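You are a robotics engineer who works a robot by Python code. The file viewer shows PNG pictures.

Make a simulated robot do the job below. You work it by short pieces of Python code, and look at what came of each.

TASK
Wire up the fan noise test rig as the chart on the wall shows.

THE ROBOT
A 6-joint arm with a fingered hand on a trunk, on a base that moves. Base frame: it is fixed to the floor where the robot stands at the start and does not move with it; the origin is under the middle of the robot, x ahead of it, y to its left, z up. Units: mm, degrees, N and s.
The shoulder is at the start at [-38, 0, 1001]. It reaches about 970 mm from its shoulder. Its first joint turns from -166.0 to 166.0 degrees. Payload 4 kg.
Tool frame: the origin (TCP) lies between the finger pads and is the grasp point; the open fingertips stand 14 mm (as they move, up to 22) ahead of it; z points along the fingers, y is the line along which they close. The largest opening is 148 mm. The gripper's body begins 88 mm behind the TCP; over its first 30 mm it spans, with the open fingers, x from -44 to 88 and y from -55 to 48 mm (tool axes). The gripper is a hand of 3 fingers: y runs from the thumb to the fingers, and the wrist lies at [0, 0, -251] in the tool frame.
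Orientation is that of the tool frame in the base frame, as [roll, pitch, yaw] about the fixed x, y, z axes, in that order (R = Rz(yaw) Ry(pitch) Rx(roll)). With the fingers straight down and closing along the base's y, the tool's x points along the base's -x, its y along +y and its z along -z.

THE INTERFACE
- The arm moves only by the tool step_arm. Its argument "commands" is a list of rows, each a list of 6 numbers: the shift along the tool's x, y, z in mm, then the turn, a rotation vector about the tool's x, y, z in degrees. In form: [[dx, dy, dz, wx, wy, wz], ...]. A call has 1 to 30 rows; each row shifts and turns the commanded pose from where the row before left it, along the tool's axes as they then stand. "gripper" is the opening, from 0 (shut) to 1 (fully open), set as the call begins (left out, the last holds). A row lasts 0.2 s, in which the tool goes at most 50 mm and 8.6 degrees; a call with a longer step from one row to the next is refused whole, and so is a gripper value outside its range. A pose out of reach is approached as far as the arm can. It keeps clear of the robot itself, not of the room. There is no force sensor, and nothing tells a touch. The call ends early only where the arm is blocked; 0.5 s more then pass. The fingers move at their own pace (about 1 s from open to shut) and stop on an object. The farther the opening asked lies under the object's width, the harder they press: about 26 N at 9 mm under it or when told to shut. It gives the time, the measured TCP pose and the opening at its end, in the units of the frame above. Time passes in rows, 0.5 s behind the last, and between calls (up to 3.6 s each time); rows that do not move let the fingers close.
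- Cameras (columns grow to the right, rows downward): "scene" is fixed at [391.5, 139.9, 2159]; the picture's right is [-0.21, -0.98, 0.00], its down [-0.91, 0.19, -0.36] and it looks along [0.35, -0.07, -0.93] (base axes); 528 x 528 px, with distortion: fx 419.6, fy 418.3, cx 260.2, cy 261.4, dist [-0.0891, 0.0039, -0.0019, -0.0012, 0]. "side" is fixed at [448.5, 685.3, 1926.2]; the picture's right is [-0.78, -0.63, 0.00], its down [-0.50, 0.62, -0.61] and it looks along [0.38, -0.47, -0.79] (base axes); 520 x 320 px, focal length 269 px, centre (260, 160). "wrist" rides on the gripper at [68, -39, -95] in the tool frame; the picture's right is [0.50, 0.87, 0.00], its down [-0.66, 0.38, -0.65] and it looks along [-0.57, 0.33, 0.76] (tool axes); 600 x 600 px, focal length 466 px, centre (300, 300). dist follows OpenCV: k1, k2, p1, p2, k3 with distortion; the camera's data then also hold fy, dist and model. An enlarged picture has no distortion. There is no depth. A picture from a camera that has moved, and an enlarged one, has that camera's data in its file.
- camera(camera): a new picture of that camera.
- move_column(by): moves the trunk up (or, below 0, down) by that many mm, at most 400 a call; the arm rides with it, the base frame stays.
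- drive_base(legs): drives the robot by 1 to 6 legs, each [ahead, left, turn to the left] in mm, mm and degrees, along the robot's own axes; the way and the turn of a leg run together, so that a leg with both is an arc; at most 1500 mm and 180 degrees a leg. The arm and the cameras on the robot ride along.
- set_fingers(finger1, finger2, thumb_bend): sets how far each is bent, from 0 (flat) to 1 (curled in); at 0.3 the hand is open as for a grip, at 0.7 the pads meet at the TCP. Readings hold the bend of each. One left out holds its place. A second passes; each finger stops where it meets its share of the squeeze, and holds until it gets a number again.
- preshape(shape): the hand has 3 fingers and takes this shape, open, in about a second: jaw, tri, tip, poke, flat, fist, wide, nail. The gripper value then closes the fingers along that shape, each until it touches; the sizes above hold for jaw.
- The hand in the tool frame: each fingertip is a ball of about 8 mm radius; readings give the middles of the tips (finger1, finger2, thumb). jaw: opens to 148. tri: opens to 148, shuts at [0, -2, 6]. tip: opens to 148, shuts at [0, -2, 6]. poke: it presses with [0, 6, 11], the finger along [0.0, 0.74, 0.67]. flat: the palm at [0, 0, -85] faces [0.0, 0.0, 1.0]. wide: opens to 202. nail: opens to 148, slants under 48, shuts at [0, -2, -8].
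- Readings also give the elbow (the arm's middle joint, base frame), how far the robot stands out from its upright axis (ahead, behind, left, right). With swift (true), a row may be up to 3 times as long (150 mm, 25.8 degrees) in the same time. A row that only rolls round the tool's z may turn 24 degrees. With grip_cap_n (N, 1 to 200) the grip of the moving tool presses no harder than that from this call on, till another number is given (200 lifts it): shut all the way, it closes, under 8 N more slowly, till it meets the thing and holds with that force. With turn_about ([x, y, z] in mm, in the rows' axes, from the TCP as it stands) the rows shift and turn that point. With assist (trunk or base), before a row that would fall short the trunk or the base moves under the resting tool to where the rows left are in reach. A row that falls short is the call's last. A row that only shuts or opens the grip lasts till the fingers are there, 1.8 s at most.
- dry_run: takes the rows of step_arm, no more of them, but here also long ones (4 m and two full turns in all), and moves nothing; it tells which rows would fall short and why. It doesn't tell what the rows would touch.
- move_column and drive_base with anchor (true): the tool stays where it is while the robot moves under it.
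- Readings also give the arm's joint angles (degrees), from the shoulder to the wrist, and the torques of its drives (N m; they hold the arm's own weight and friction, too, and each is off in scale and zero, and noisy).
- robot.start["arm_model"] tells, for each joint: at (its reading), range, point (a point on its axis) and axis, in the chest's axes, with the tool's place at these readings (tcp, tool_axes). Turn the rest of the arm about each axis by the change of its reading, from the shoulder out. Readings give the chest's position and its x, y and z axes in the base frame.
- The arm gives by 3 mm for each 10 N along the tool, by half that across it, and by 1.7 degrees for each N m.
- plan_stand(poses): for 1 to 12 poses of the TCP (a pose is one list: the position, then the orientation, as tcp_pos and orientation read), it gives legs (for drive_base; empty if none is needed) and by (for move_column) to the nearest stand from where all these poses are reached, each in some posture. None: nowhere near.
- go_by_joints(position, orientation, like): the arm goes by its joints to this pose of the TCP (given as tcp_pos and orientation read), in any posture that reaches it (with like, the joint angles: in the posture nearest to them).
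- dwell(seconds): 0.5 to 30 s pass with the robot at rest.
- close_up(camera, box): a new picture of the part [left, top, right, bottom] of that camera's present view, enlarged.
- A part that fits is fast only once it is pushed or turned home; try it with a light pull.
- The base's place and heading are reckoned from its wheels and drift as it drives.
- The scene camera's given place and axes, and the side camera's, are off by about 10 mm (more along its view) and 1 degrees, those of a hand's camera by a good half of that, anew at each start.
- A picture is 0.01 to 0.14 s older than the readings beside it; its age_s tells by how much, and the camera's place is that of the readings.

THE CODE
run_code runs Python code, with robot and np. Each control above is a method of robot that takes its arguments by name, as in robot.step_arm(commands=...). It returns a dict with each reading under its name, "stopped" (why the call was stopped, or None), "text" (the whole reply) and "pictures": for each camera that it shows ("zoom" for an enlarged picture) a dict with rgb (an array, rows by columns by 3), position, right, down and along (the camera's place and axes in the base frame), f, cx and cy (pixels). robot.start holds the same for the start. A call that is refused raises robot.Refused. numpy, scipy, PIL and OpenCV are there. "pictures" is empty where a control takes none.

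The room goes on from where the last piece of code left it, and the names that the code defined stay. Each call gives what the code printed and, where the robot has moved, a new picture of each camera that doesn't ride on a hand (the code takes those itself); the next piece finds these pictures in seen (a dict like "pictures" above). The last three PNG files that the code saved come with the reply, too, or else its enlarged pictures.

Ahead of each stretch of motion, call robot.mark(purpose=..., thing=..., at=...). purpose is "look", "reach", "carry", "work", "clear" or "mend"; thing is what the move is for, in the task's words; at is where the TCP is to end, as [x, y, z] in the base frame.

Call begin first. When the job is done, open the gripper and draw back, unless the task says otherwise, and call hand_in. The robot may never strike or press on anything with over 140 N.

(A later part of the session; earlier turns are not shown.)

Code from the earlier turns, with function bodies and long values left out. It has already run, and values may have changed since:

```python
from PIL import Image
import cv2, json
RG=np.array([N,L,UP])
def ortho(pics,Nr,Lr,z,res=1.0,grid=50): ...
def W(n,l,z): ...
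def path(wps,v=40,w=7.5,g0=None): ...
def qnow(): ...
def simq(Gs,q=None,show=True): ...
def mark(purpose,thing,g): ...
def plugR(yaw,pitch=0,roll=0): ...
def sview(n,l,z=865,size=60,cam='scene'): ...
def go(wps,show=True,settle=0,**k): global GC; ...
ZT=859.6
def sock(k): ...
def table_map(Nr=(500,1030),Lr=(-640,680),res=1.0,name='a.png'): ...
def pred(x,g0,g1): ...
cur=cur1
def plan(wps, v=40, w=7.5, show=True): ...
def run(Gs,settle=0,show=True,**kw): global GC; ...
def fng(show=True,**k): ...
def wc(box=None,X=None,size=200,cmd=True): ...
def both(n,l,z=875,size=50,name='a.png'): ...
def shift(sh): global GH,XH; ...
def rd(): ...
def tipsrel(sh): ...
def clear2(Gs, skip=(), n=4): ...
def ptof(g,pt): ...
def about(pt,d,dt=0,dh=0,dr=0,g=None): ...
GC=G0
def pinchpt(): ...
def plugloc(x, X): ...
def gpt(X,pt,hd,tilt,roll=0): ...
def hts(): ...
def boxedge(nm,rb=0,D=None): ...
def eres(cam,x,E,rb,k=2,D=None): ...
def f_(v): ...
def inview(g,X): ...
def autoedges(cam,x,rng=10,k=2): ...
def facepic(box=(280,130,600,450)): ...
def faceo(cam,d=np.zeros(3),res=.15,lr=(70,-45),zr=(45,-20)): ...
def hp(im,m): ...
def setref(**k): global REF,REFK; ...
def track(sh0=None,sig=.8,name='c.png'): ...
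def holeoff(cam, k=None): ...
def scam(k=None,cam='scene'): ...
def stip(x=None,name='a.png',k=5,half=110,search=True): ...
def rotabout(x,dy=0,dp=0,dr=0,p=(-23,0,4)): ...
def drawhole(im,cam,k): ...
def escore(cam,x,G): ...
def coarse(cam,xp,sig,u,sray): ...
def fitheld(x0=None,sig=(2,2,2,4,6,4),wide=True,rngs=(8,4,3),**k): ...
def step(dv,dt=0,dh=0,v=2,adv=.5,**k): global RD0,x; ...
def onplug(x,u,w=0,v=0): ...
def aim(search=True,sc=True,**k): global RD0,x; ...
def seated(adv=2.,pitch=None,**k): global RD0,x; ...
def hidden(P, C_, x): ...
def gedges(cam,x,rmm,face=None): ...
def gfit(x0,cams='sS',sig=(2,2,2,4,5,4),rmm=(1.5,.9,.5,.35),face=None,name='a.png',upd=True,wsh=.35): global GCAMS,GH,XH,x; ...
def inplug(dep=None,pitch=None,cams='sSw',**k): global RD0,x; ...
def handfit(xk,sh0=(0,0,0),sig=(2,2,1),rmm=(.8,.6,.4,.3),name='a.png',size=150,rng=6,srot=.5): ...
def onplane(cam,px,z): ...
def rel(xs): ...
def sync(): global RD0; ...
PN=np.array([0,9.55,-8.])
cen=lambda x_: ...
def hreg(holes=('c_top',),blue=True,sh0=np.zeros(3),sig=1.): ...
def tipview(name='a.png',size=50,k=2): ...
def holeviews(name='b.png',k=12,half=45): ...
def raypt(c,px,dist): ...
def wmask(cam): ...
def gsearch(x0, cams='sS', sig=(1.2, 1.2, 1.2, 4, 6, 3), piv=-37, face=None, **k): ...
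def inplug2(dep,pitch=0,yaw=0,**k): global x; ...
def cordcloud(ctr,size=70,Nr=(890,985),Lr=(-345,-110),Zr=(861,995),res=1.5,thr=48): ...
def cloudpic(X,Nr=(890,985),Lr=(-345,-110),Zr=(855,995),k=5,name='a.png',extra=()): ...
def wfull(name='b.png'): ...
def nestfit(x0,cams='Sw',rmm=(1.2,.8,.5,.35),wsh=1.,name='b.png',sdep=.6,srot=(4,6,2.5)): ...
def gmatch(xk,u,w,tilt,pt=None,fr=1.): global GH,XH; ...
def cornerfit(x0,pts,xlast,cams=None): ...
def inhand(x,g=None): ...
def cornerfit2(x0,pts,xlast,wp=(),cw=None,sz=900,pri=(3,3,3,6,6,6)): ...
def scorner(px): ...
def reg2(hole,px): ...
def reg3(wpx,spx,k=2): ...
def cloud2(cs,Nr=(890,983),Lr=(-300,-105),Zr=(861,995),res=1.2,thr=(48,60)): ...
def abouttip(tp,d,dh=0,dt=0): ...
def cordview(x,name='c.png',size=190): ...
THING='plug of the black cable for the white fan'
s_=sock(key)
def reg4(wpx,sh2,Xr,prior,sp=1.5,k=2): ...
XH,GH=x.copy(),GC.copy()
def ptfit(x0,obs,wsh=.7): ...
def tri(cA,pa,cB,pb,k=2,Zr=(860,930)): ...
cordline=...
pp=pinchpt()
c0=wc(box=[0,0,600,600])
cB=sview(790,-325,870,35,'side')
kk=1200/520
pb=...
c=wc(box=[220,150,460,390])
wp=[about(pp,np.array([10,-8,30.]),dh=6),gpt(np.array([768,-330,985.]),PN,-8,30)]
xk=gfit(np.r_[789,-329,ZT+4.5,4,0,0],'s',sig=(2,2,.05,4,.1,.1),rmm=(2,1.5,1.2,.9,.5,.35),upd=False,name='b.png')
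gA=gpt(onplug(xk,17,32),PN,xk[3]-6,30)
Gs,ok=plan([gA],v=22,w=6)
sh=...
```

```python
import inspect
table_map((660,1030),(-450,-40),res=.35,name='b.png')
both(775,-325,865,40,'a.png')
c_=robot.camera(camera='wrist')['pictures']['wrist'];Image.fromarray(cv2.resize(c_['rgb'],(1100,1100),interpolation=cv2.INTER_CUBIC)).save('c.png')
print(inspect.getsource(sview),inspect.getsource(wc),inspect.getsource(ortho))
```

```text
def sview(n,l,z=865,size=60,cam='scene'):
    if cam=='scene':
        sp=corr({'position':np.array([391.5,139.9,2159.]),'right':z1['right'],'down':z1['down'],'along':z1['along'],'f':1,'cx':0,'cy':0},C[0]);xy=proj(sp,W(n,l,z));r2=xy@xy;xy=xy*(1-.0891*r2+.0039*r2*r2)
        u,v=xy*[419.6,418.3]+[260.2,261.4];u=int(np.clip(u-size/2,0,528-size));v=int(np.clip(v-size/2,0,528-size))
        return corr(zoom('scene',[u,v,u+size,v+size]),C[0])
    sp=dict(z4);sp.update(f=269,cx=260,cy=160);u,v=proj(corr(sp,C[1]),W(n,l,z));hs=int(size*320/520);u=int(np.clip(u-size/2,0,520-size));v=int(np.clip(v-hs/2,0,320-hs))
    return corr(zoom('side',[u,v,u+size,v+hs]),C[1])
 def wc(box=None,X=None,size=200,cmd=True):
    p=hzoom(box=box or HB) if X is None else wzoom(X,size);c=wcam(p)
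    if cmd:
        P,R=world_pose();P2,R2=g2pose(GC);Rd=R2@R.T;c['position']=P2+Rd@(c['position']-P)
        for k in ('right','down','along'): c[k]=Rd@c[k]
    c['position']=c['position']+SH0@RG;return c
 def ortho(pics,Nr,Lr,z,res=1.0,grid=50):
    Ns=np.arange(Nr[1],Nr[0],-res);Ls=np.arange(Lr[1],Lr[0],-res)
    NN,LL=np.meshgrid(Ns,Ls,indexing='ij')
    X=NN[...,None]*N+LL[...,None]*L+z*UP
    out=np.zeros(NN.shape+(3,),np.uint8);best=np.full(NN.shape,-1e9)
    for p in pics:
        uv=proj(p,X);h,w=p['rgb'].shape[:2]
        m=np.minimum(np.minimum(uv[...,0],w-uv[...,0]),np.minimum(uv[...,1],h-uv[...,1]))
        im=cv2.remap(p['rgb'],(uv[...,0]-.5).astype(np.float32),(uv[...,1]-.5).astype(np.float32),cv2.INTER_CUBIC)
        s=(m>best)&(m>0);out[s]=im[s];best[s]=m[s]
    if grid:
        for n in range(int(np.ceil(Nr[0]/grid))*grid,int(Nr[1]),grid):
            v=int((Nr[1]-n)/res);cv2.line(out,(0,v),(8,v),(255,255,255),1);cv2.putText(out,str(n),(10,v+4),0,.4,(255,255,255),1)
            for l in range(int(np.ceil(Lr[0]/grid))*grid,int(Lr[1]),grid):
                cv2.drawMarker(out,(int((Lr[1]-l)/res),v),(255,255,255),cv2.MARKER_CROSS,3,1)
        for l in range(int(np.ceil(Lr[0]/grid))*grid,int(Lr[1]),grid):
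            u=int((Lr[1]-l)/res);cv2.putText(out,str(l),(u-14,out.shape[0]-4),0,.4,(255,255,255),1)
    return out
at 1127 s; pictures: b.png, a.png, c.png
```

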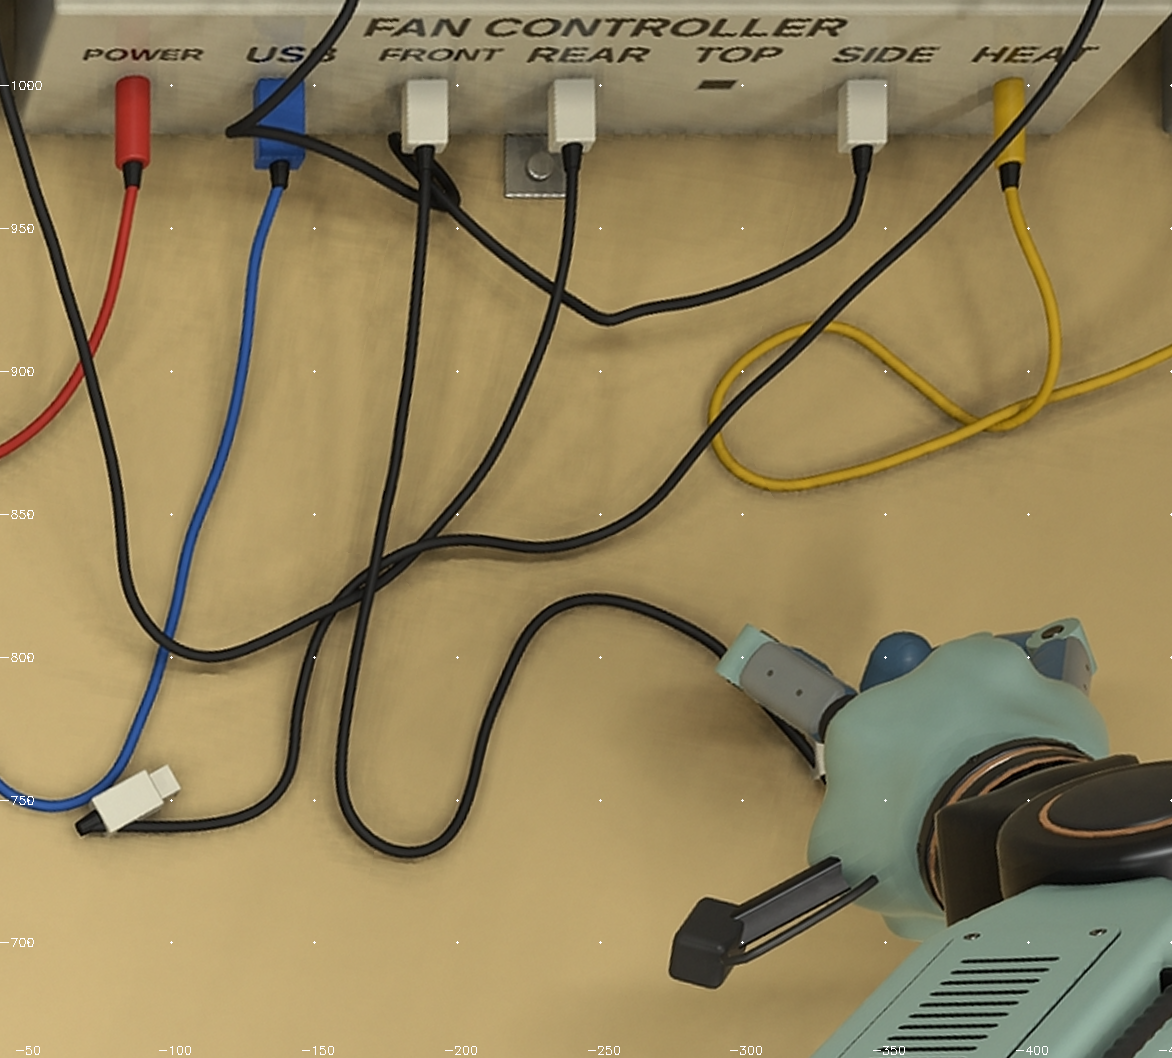

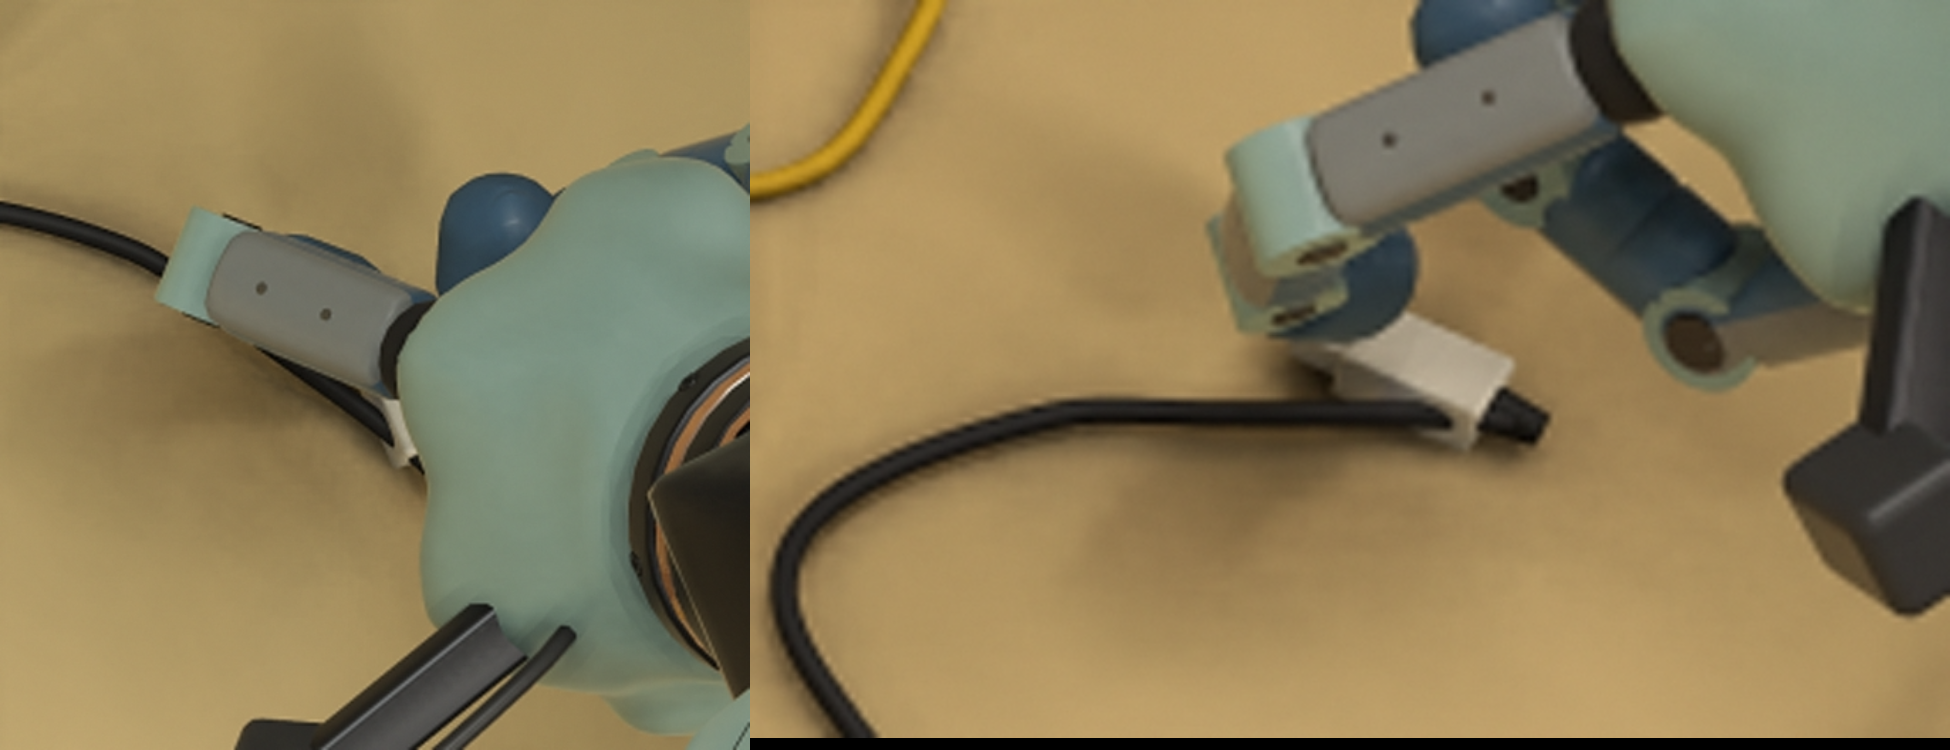

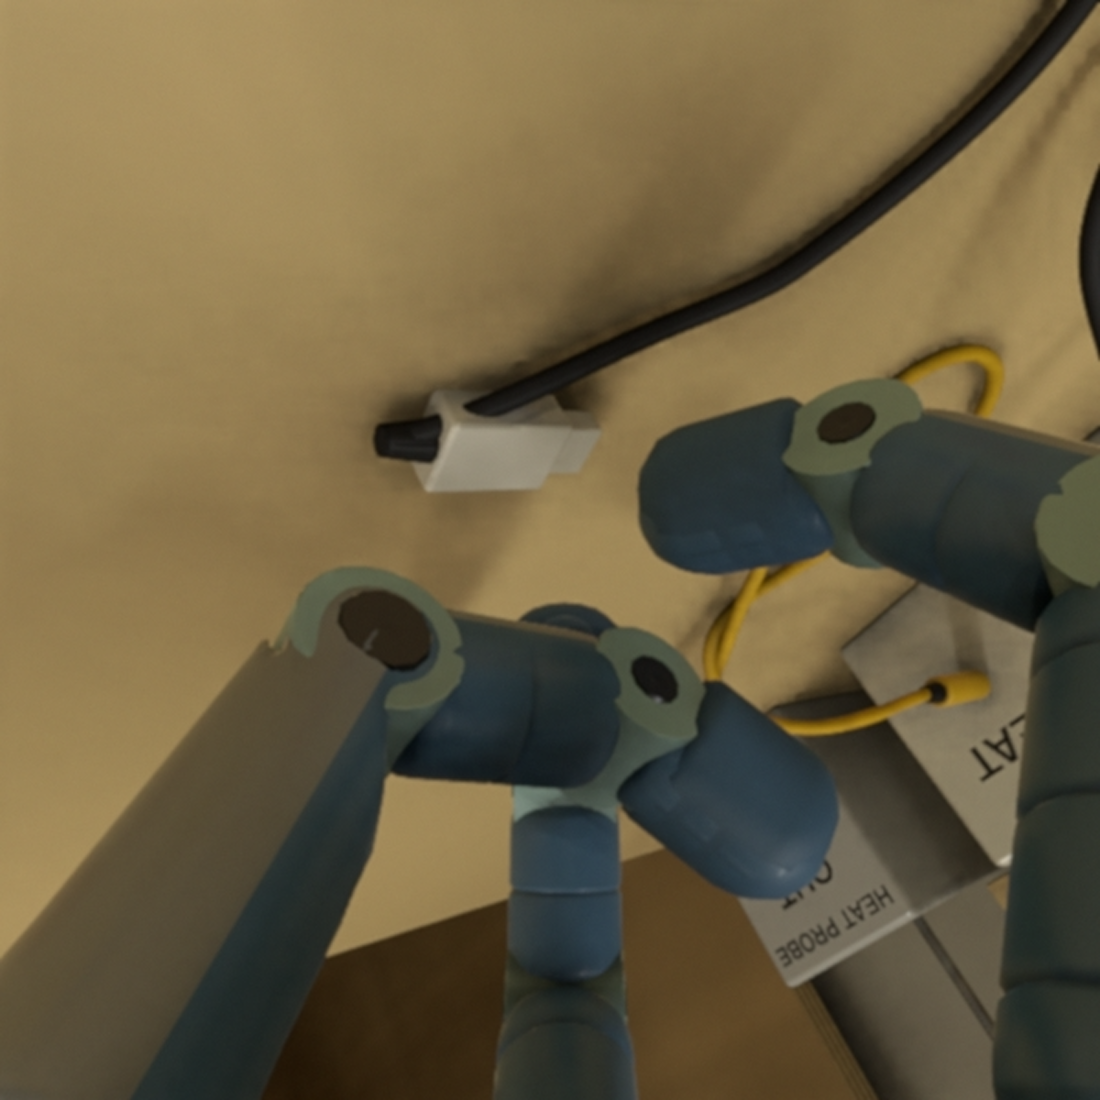

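```python
shift(sh)
Bp=onplug(xk,-9,0)
def swing(a,u=24.,w=6.6,v=-2.2,dh=-6):
    x_=xk.copy();x_[3]+=a;x_[:3]=Bp+RG@plugR(*x_[3:])@[39,0,0];return gpt(onplug(x_,u,w,v),PN,x_[3]+dh,30),x_
wps=[swing(0,24,16)[0],swing(0)[0]]+[swing(a)[0] for a in (-12,-24,-36,-48,-54)]
for g in wps: print(g.round(1))
Gs,ok=plan(wps,v=14,w=6)
print(qnow(),simq(Gs)[-1] if ok else '')
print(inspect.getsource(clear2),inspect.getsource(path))
```

```text
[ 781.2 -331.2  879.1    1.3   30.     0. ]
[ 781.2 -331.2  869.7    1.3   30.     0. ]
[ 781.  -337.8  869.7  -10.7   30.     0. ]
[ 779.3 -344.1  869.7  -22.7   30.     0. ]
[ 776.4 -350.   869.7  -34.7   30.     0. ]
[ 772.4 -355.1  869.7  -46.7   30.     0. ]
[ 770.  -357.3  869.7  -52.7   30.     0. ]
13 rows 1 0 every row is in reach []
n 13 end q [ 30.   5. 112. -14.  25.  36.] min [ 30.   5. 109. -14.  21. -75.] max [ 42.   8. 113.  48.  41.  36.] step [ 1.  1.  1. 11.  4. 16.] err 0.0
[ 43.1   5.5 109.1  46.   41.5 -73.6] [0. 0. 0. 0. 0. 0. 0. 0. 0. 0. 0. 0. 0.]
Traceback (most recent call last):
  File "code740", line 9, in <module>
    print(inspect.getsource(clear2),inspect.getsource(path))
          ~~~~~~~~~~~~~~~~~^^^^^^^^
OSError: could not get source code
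at 1127 s; pictures: scene, side
```

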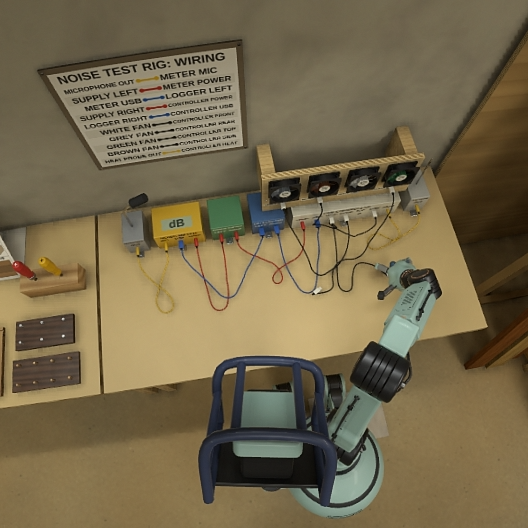

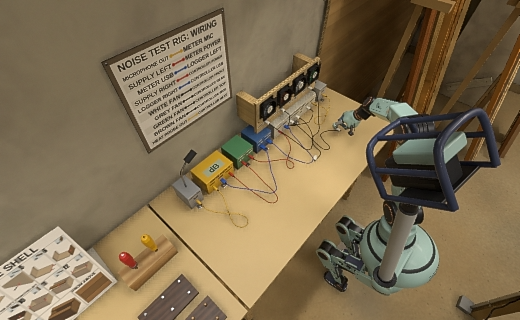

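```python
mark('work',THING,Gs[-1]);run(Gs,settle=1)
xs=swing(-54)[1];both(*(xs[:3]+[-12,10,0]),40,'b.png')
c_=robot.camera(camera='wrist')['pictures']['wrist'];Image.fromarray(cv2.resize(c_['rgb'],(1100,1100),interpolation=cv2.INTER_CUBIC)).save('c.png')
x=gfit(xs,'w',sig=(2,2,.3,8,1,1),upd=False);print(x,xs)
```

```text
t 1130.4 g [ 768.48 -360.75  869.88  -52.53   30.1    -0.2 ] err [-1.48 -3.41  0.21  0.16  0.1  -0.2 ] q [ 30.    5.5 111.6 -14.   24.5  36.1] tips [[18.6, 10.1, -8.6], [-16.6, 10.3, -8.7]]
plug rel [-204.73  -79.78  -35.56] ypr [-36.44  -0.38   0.25] sd [0.36 0.41 0.25 0.49 0.28 0.25] n [53] wrist off [ 0.03  0.03 -0.07]
[ 779.56 -358.58  863.95  -36.44   -0.38    0.25] [ 776.76 -361.6   864.1   -46.69    0.      0.  ]
at 1130 s; pictures: scene, side, b.png, c.png, a.png
```

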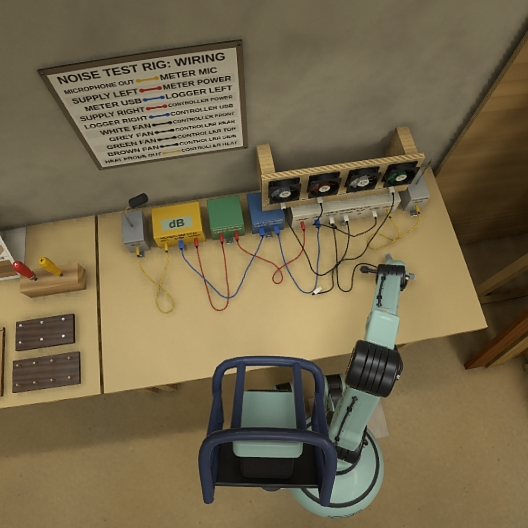

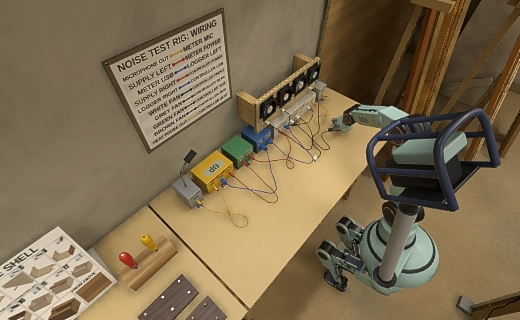

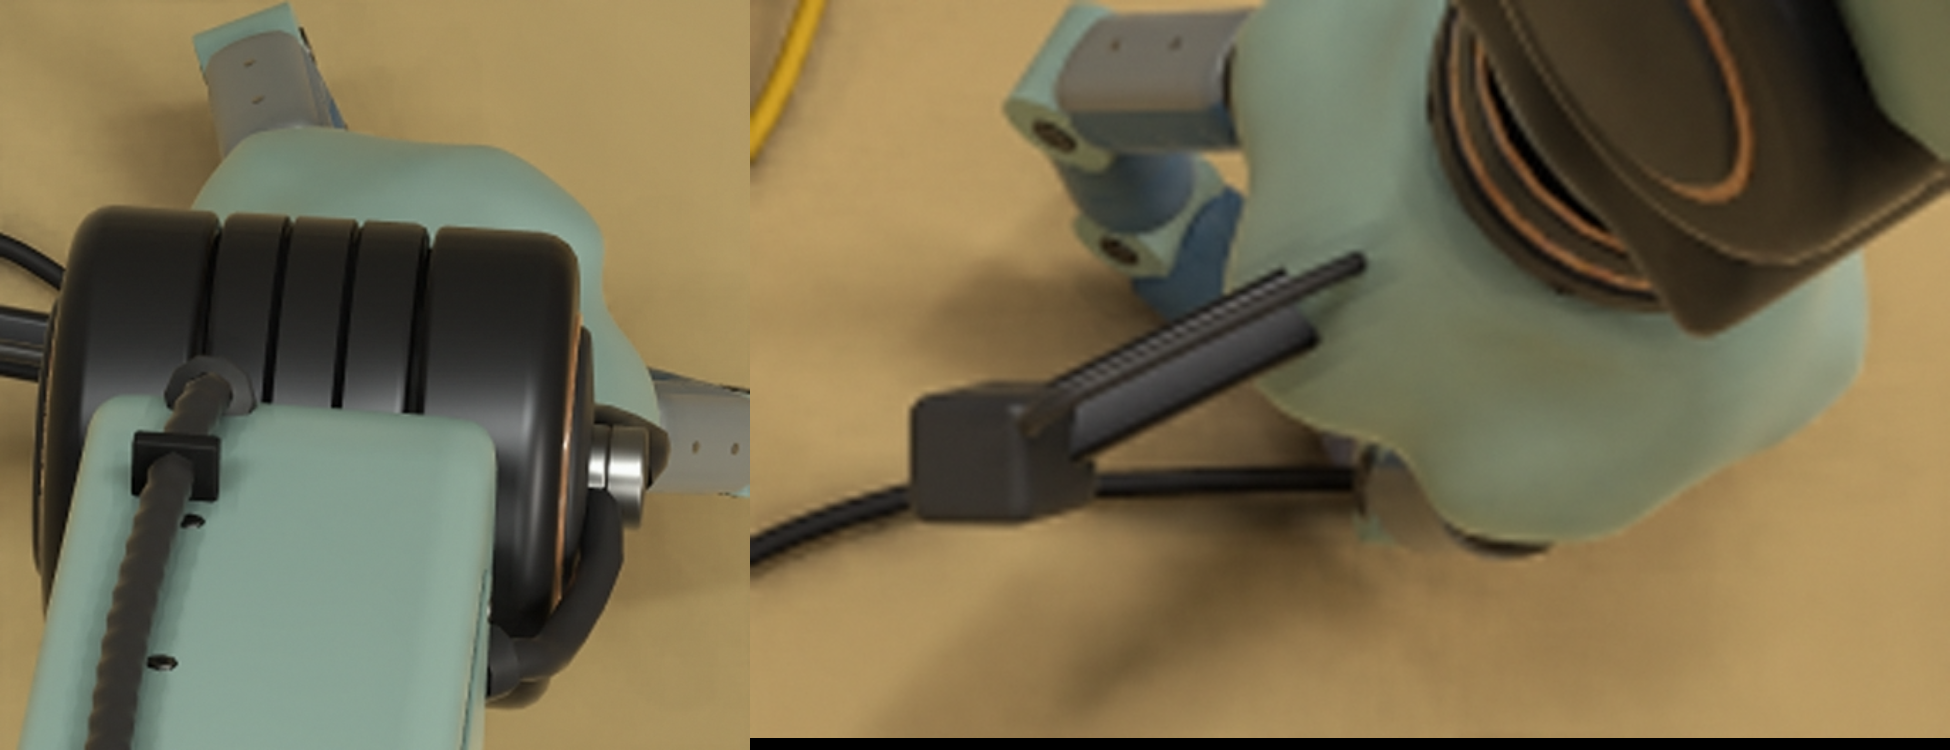

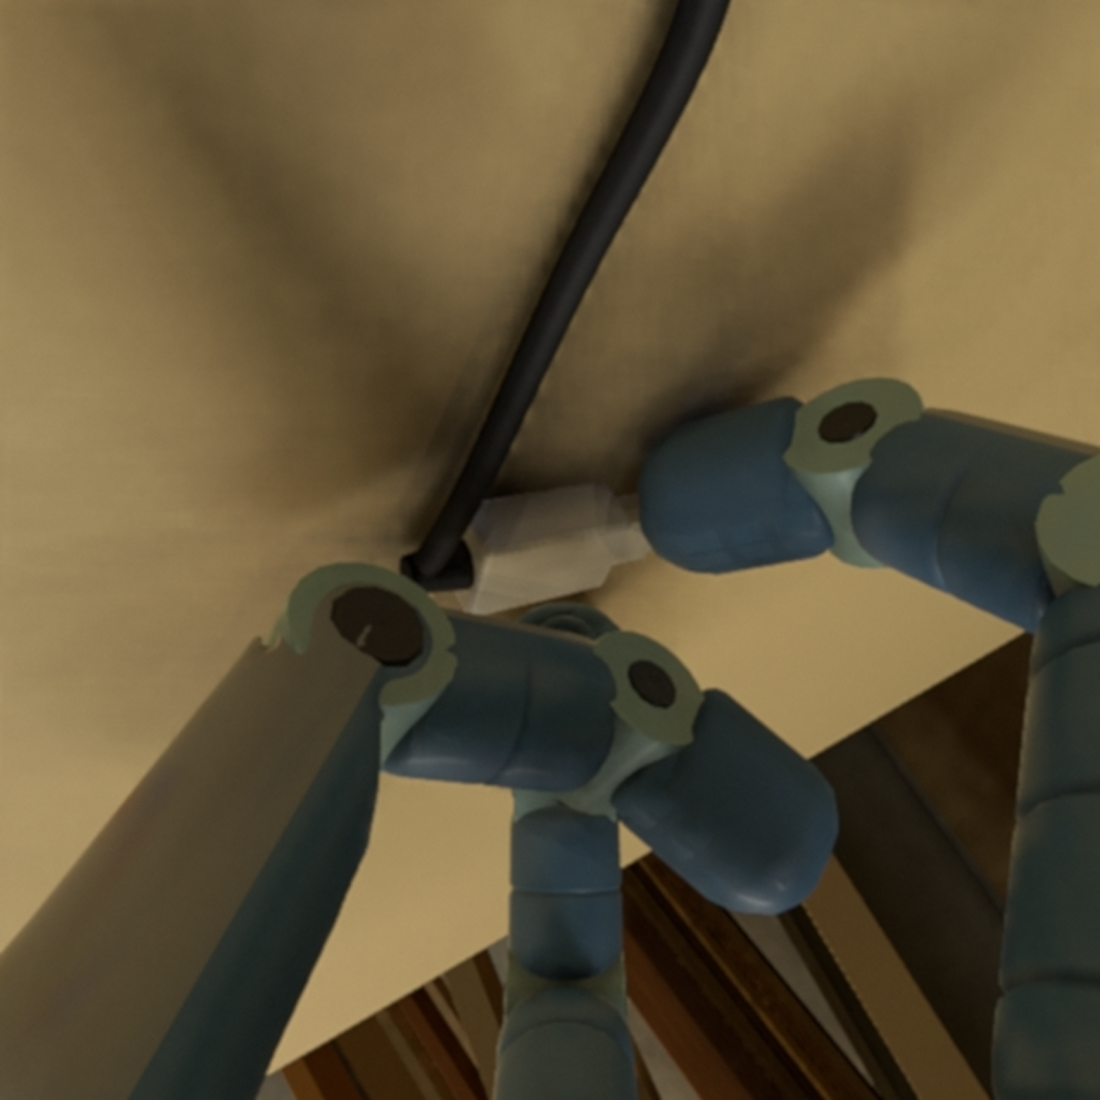

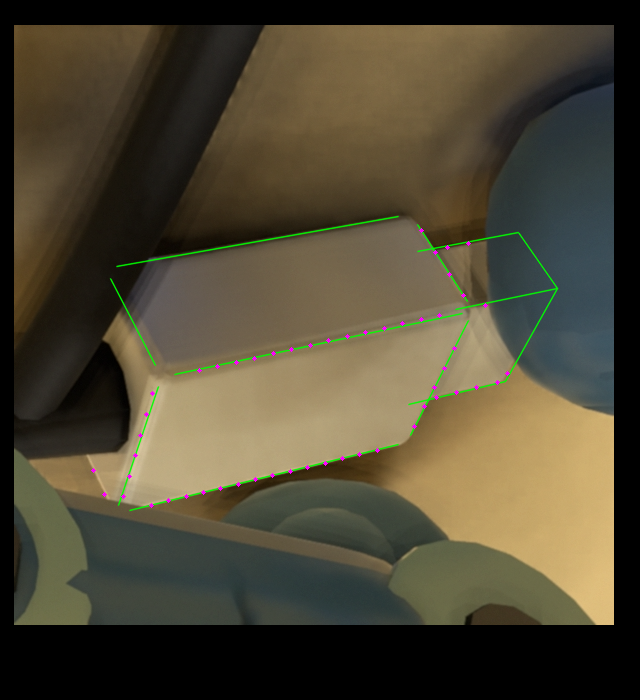

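```python
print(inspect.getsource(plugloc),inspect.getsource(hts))
xk=gfit(x,'w',sig=(2,2,.1,8,.3,.3),upd=False)
for t in cur['fingertips'][:2]: print(plugloc(xk,ptof(GC,t)))
c_=wc(X=W(*onplug(xk,-5,0,20)),size=330);Image.fromarray(cv2.resize(c_['rgb'],(1000,1000),interpolation=cv2.INTER_CUBIC)).save('c.png')
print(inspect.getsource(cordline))
```

```text
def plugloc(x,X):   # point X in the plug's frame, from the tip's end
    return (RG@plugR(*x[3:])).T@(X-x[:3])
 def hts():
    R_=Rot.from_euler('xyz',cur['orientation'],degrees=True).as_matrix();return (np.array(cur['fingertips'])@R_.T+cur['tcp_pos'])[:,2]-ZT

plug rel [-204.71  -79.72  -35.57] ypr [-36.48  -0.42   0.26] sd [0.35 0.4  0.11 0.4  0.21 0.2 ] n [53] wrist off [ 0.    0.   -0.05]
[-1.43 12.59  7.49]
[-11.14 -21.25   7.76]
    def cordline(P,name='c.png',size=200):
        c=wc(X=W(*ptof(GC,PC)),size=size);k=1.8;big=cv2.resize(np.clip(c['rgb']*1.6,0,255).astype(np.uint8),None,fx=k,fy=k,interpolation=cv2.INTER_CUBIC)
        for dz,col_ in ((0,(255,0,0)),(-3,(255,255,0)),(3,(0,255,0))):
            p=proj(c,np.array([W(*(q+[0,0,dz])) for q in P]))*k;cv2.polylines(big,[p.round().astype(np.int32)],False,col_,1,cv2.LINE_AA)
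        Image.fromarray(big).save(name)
at 1130 s; pictures: a.png, c.png
```

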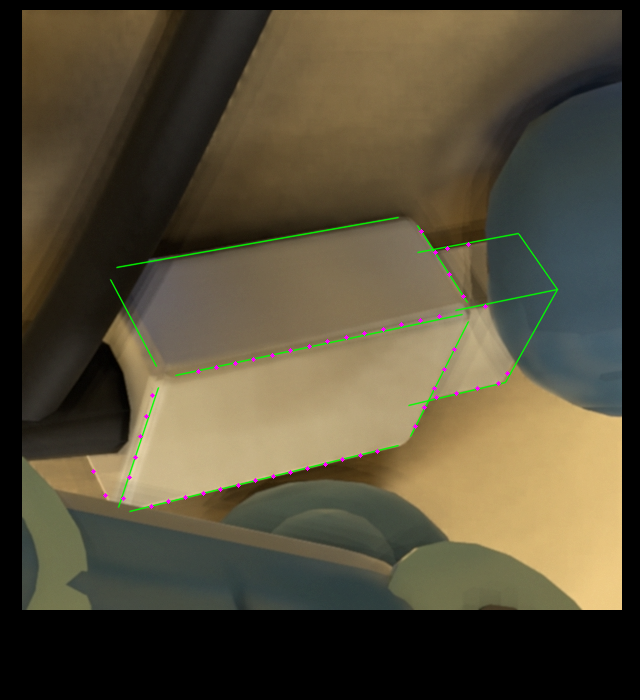

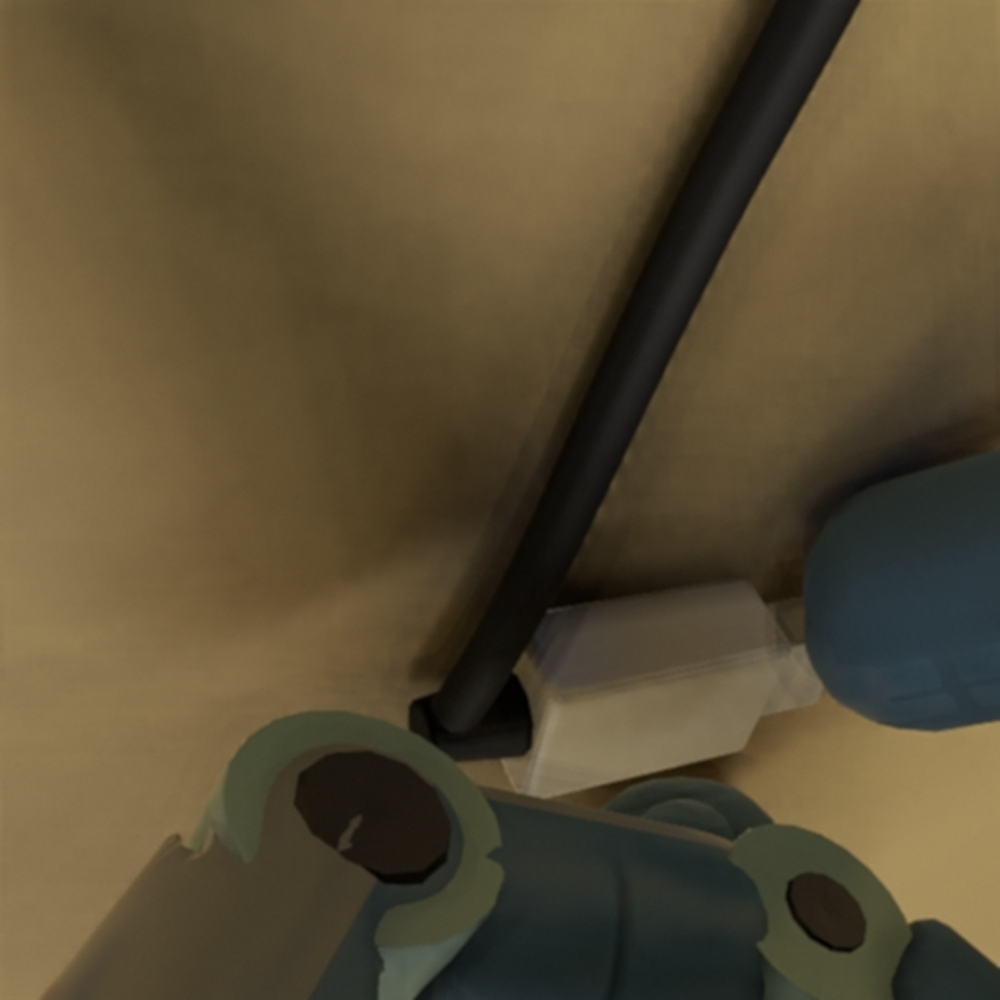

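```python
wps=[gpt(onplug(xk,23,7,0),PN,xk[3]-10,30),gpt(onplug(xk,8.8,6.5,-.5),PN,xk[3]-6,30)]
mark('reach',THING,wps[-1]);go(wps,cmd=True,v=10,w=6,settle=1)
x=gfit(xk,'w',sig=(2,2,.15,5,.5,.5),upd=False);print(x-xk)
for t in cur['fingertips'][:2]: print(plugloc(x,ptof(GC,t))+[30,0,0])
c_=wc(X=W(*onplug(xk,5,0,10)),size=260);Image.fromarray(cv2.resize(np.clip(c_['rgb']*1.3,0,255).astype(np.uint8),(1000,1000),interpolation=cv2.INTER_CUBIC)).save('c.png');print(hts())
```

```text
t 1131.7 g [ 758.55 -349.05  868.87  -42.53   29.9     0.1 ] err [-2.4  -3.87 -0.69 -0.05 -0.1   0.1 ] q [ 32.5   3.1 115.6   2.7  20.8  10.1] tips [[18.6, 10.1, -8.6], [-16.6, 10.3, -8.7]]
plug rel [-204.61  -79.53  -35.38] ypr [-35.62   0.18   0.26] sd [0.37 0.49 0.16 0.47 0.3  0.32] n [38] wrist off [-0.    0.    0.19]
[ 0.1   0.19  0.19  0.86  0.6  -0.  ]
[11.29 18.06  7.23]
[  7.21 -16.91   7.59]
[11.12 11.25 49.58]
at 1132 s; pictures: scene, side, a.png, c.png
```

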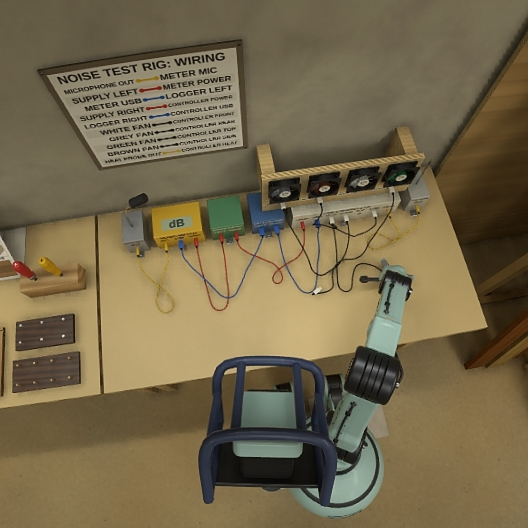

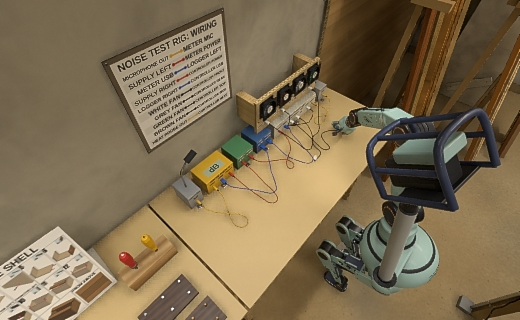

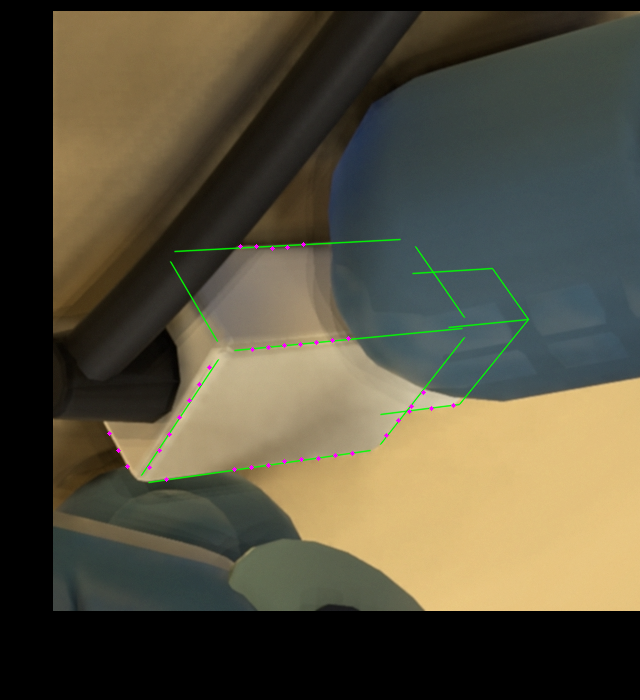

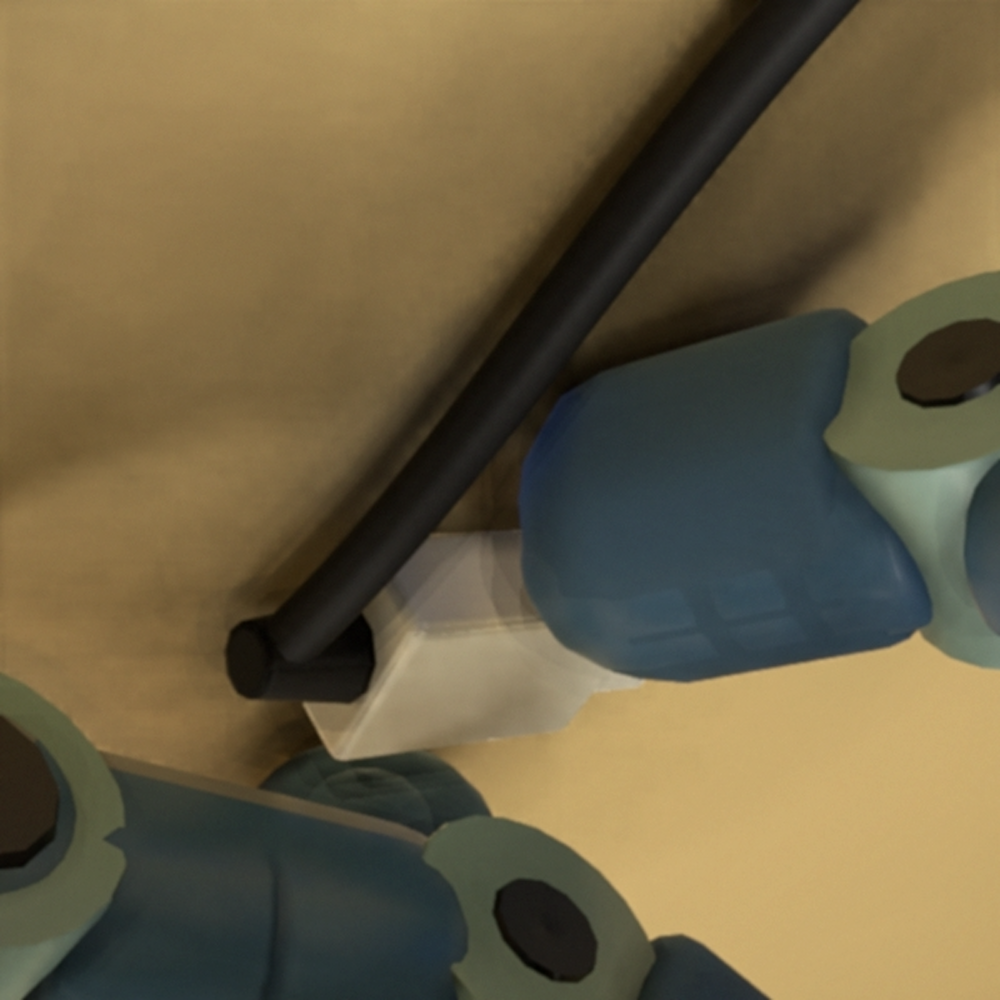

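```python
import linecache
xk=x.copy();Rb=RG@plugR(xk[3],0,0);RD0=rd();key='c_top';s_=sock(key)
fng(a=1,b=1);print(hts(),rel(xk))
x0=xk.copy();x0[:3]+=Rb@[-2.5,0,0]
x=gfit(x0,'w',sig=(1.5,1.5,.5,3,3,3),rmm=(2,1.5,1.2,.9,.5,.35),wsh=.3);print(x,rel(x))
if cur['fingertips'][0][0]-cur['fingertips'][1][0]>24 and abs(x[3]-xk[3])<7:
    pp=pinchpt();mark('carry',THING,gpt(s_+[-25,0,7],pp,0,32))
    go([about(pp,Rb@[0,0,5.]),about(pp,np.array([14,-3,28.]),dh=4)],cmd=True,v=10,w=4);print(hts(),cur['joint torques'])
    x=gfit(pred(XH,GH,GC),'w',sig=(1.5,1.5,1.5,3,4,3),rmm=(2,1.5,1.2,.9,.5,.35),wsh=.01,name='b.png');print(x,rel(x))
    t=table_map((660,1030),(-450,-40),.4,'c.png')
```

```text
t 1132.6 bend [0.71, 0.72, 1.0] [[15.3, 7.9, -10.2], [-13.2, 7.1, -10.0], [-0.6, 27.9, -43.2]] w 25.8
[11.4  10.78 49.95] [[8.2, 15.1, 7.5], [4.2, -13.1, 7.1]]
plug rel [-206.76  -82.86  -36.17] ypr [-38.65   2.46   0.75] sd [0.35 0.7  0.5  0.64 0.37 0.68] n [21] wrist off [ 0.01 -0.06 -0.2 ]
[ 777.53 -361.66  863.34  -38.65    2.46    0.75] [[7.4, 17.9, 9.1], [4.9, -10.5, 9.0]]
t 1134.3 g [ 772.88 -351.64  898.57  -38.43   29.8    -0.1 ] err [-2.18 -3.47  1.01  0.05 -0.2  -0.1 ] q [ 33.6   2.4 111.1   8.4  25.9   0.8] tips [[15.3, 7.9, -10.2], [-13.2, 7.1, -10.0]]
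[41.05 40.53 78.88] [3.47, -14.51, 0.33, -7.15, 0.14, -0.48, 0.08]
plug rel [-191.42  -81.99   -7.98] ypr [-33.04   1.52  -0.22] sd [0.2  0.56 0.28 0.82 0.38 0.91] n [21] wrist off [-0.  0.  0.]
[ 792.87 -360.79  891.53  -33.04    1.52   -0.22] [[9.1, 16.1, 8.8], [5.8, -12.2, 8.2]]
at 1134 s; pictures: scene, side, a.png, b.png, c.png
```

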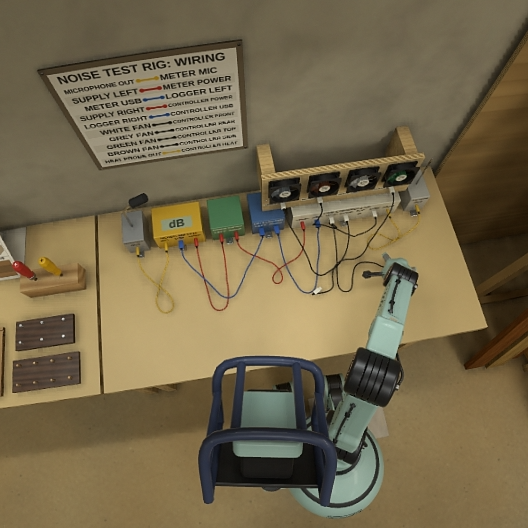

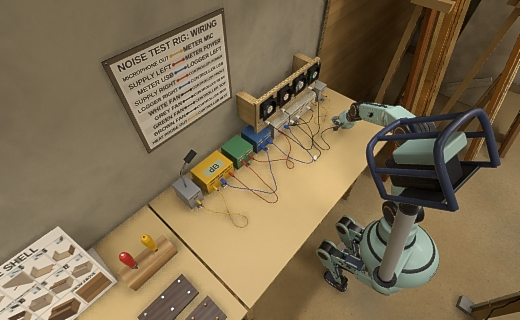

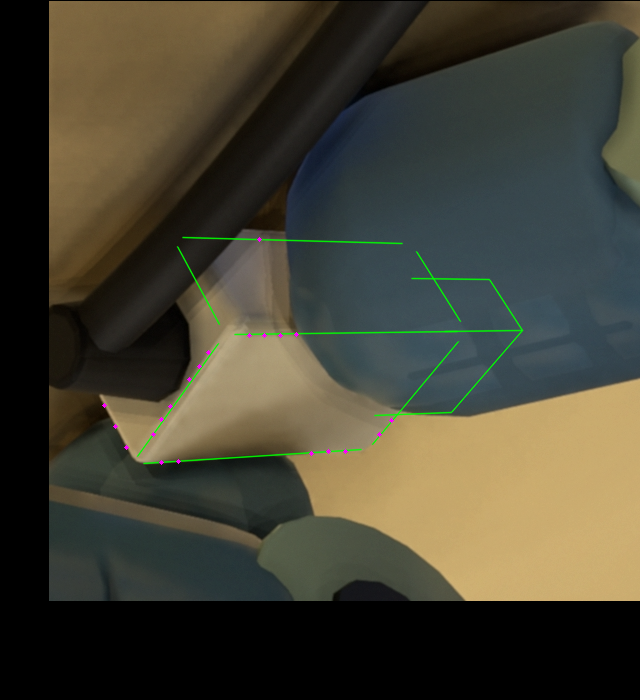

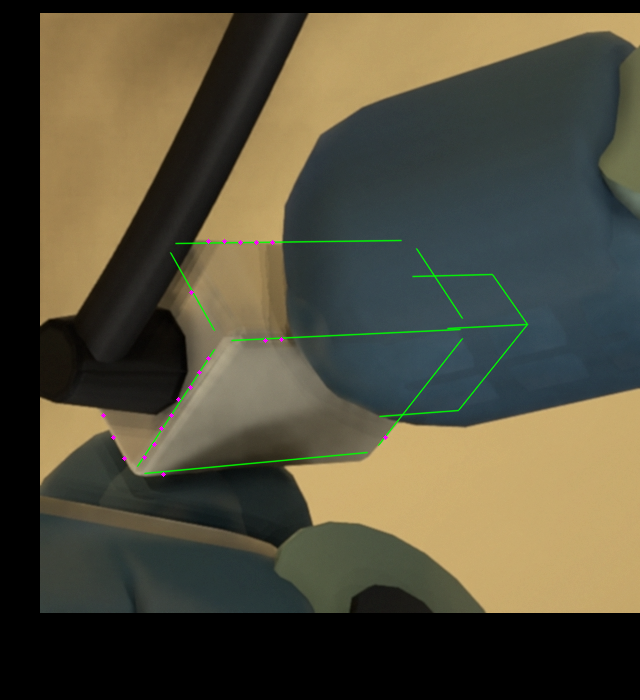

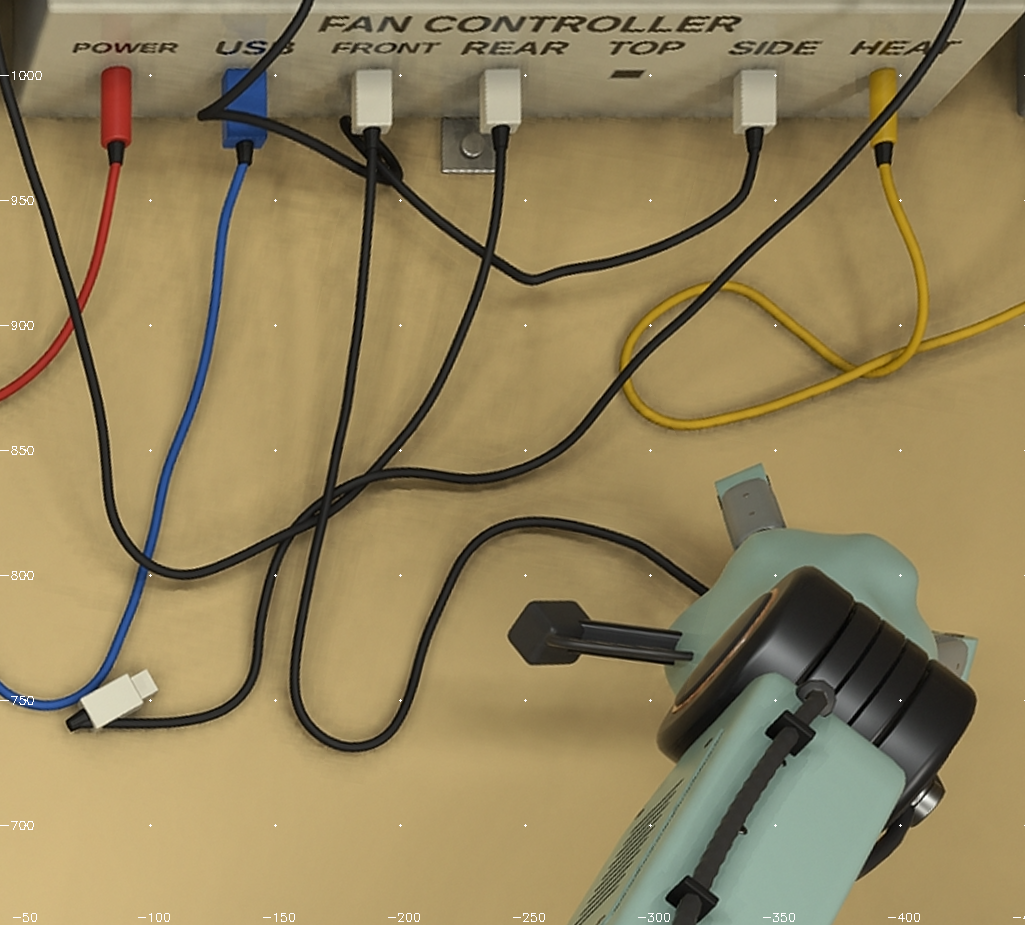

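```python
x1=x.copy();x1[:3]+=RG@plugR(*x[3:])@[0.,1.9,1.5]
x=gfit(x1,'w',sig=(1.5,1.,1.,3,4,3),rmm=(1.5,1.2,.9,.5,.35),wsh=.01,name='b.png');print(x,rel(x))
c_=wc(X=W(*onplug(x,10,0,0)),size=160);Image.fromarray(cv2.resize(np.clip(c_['rgb']*1.3,0,255).astype(np.uint8),(1000,1000),interpolation=cv2.INTER_CUBIC)).save('c.png')
```

```text
plug rel [-192.71  -81.85   -7.41] ypr [-37.71  -0.07  -0.12] sd [0.13 0.38 0.21 0.41 0.3  0.71] n [25] wrist off [-0. -0. -0.]
[ 791.58 -360.66  892.1   -37.71   -0.07   -0.12] [[8.7, 15.1, 7.6], [7.8, -13.4, 6.9]]
at 1134 s; pictures: b.png, c.png
```

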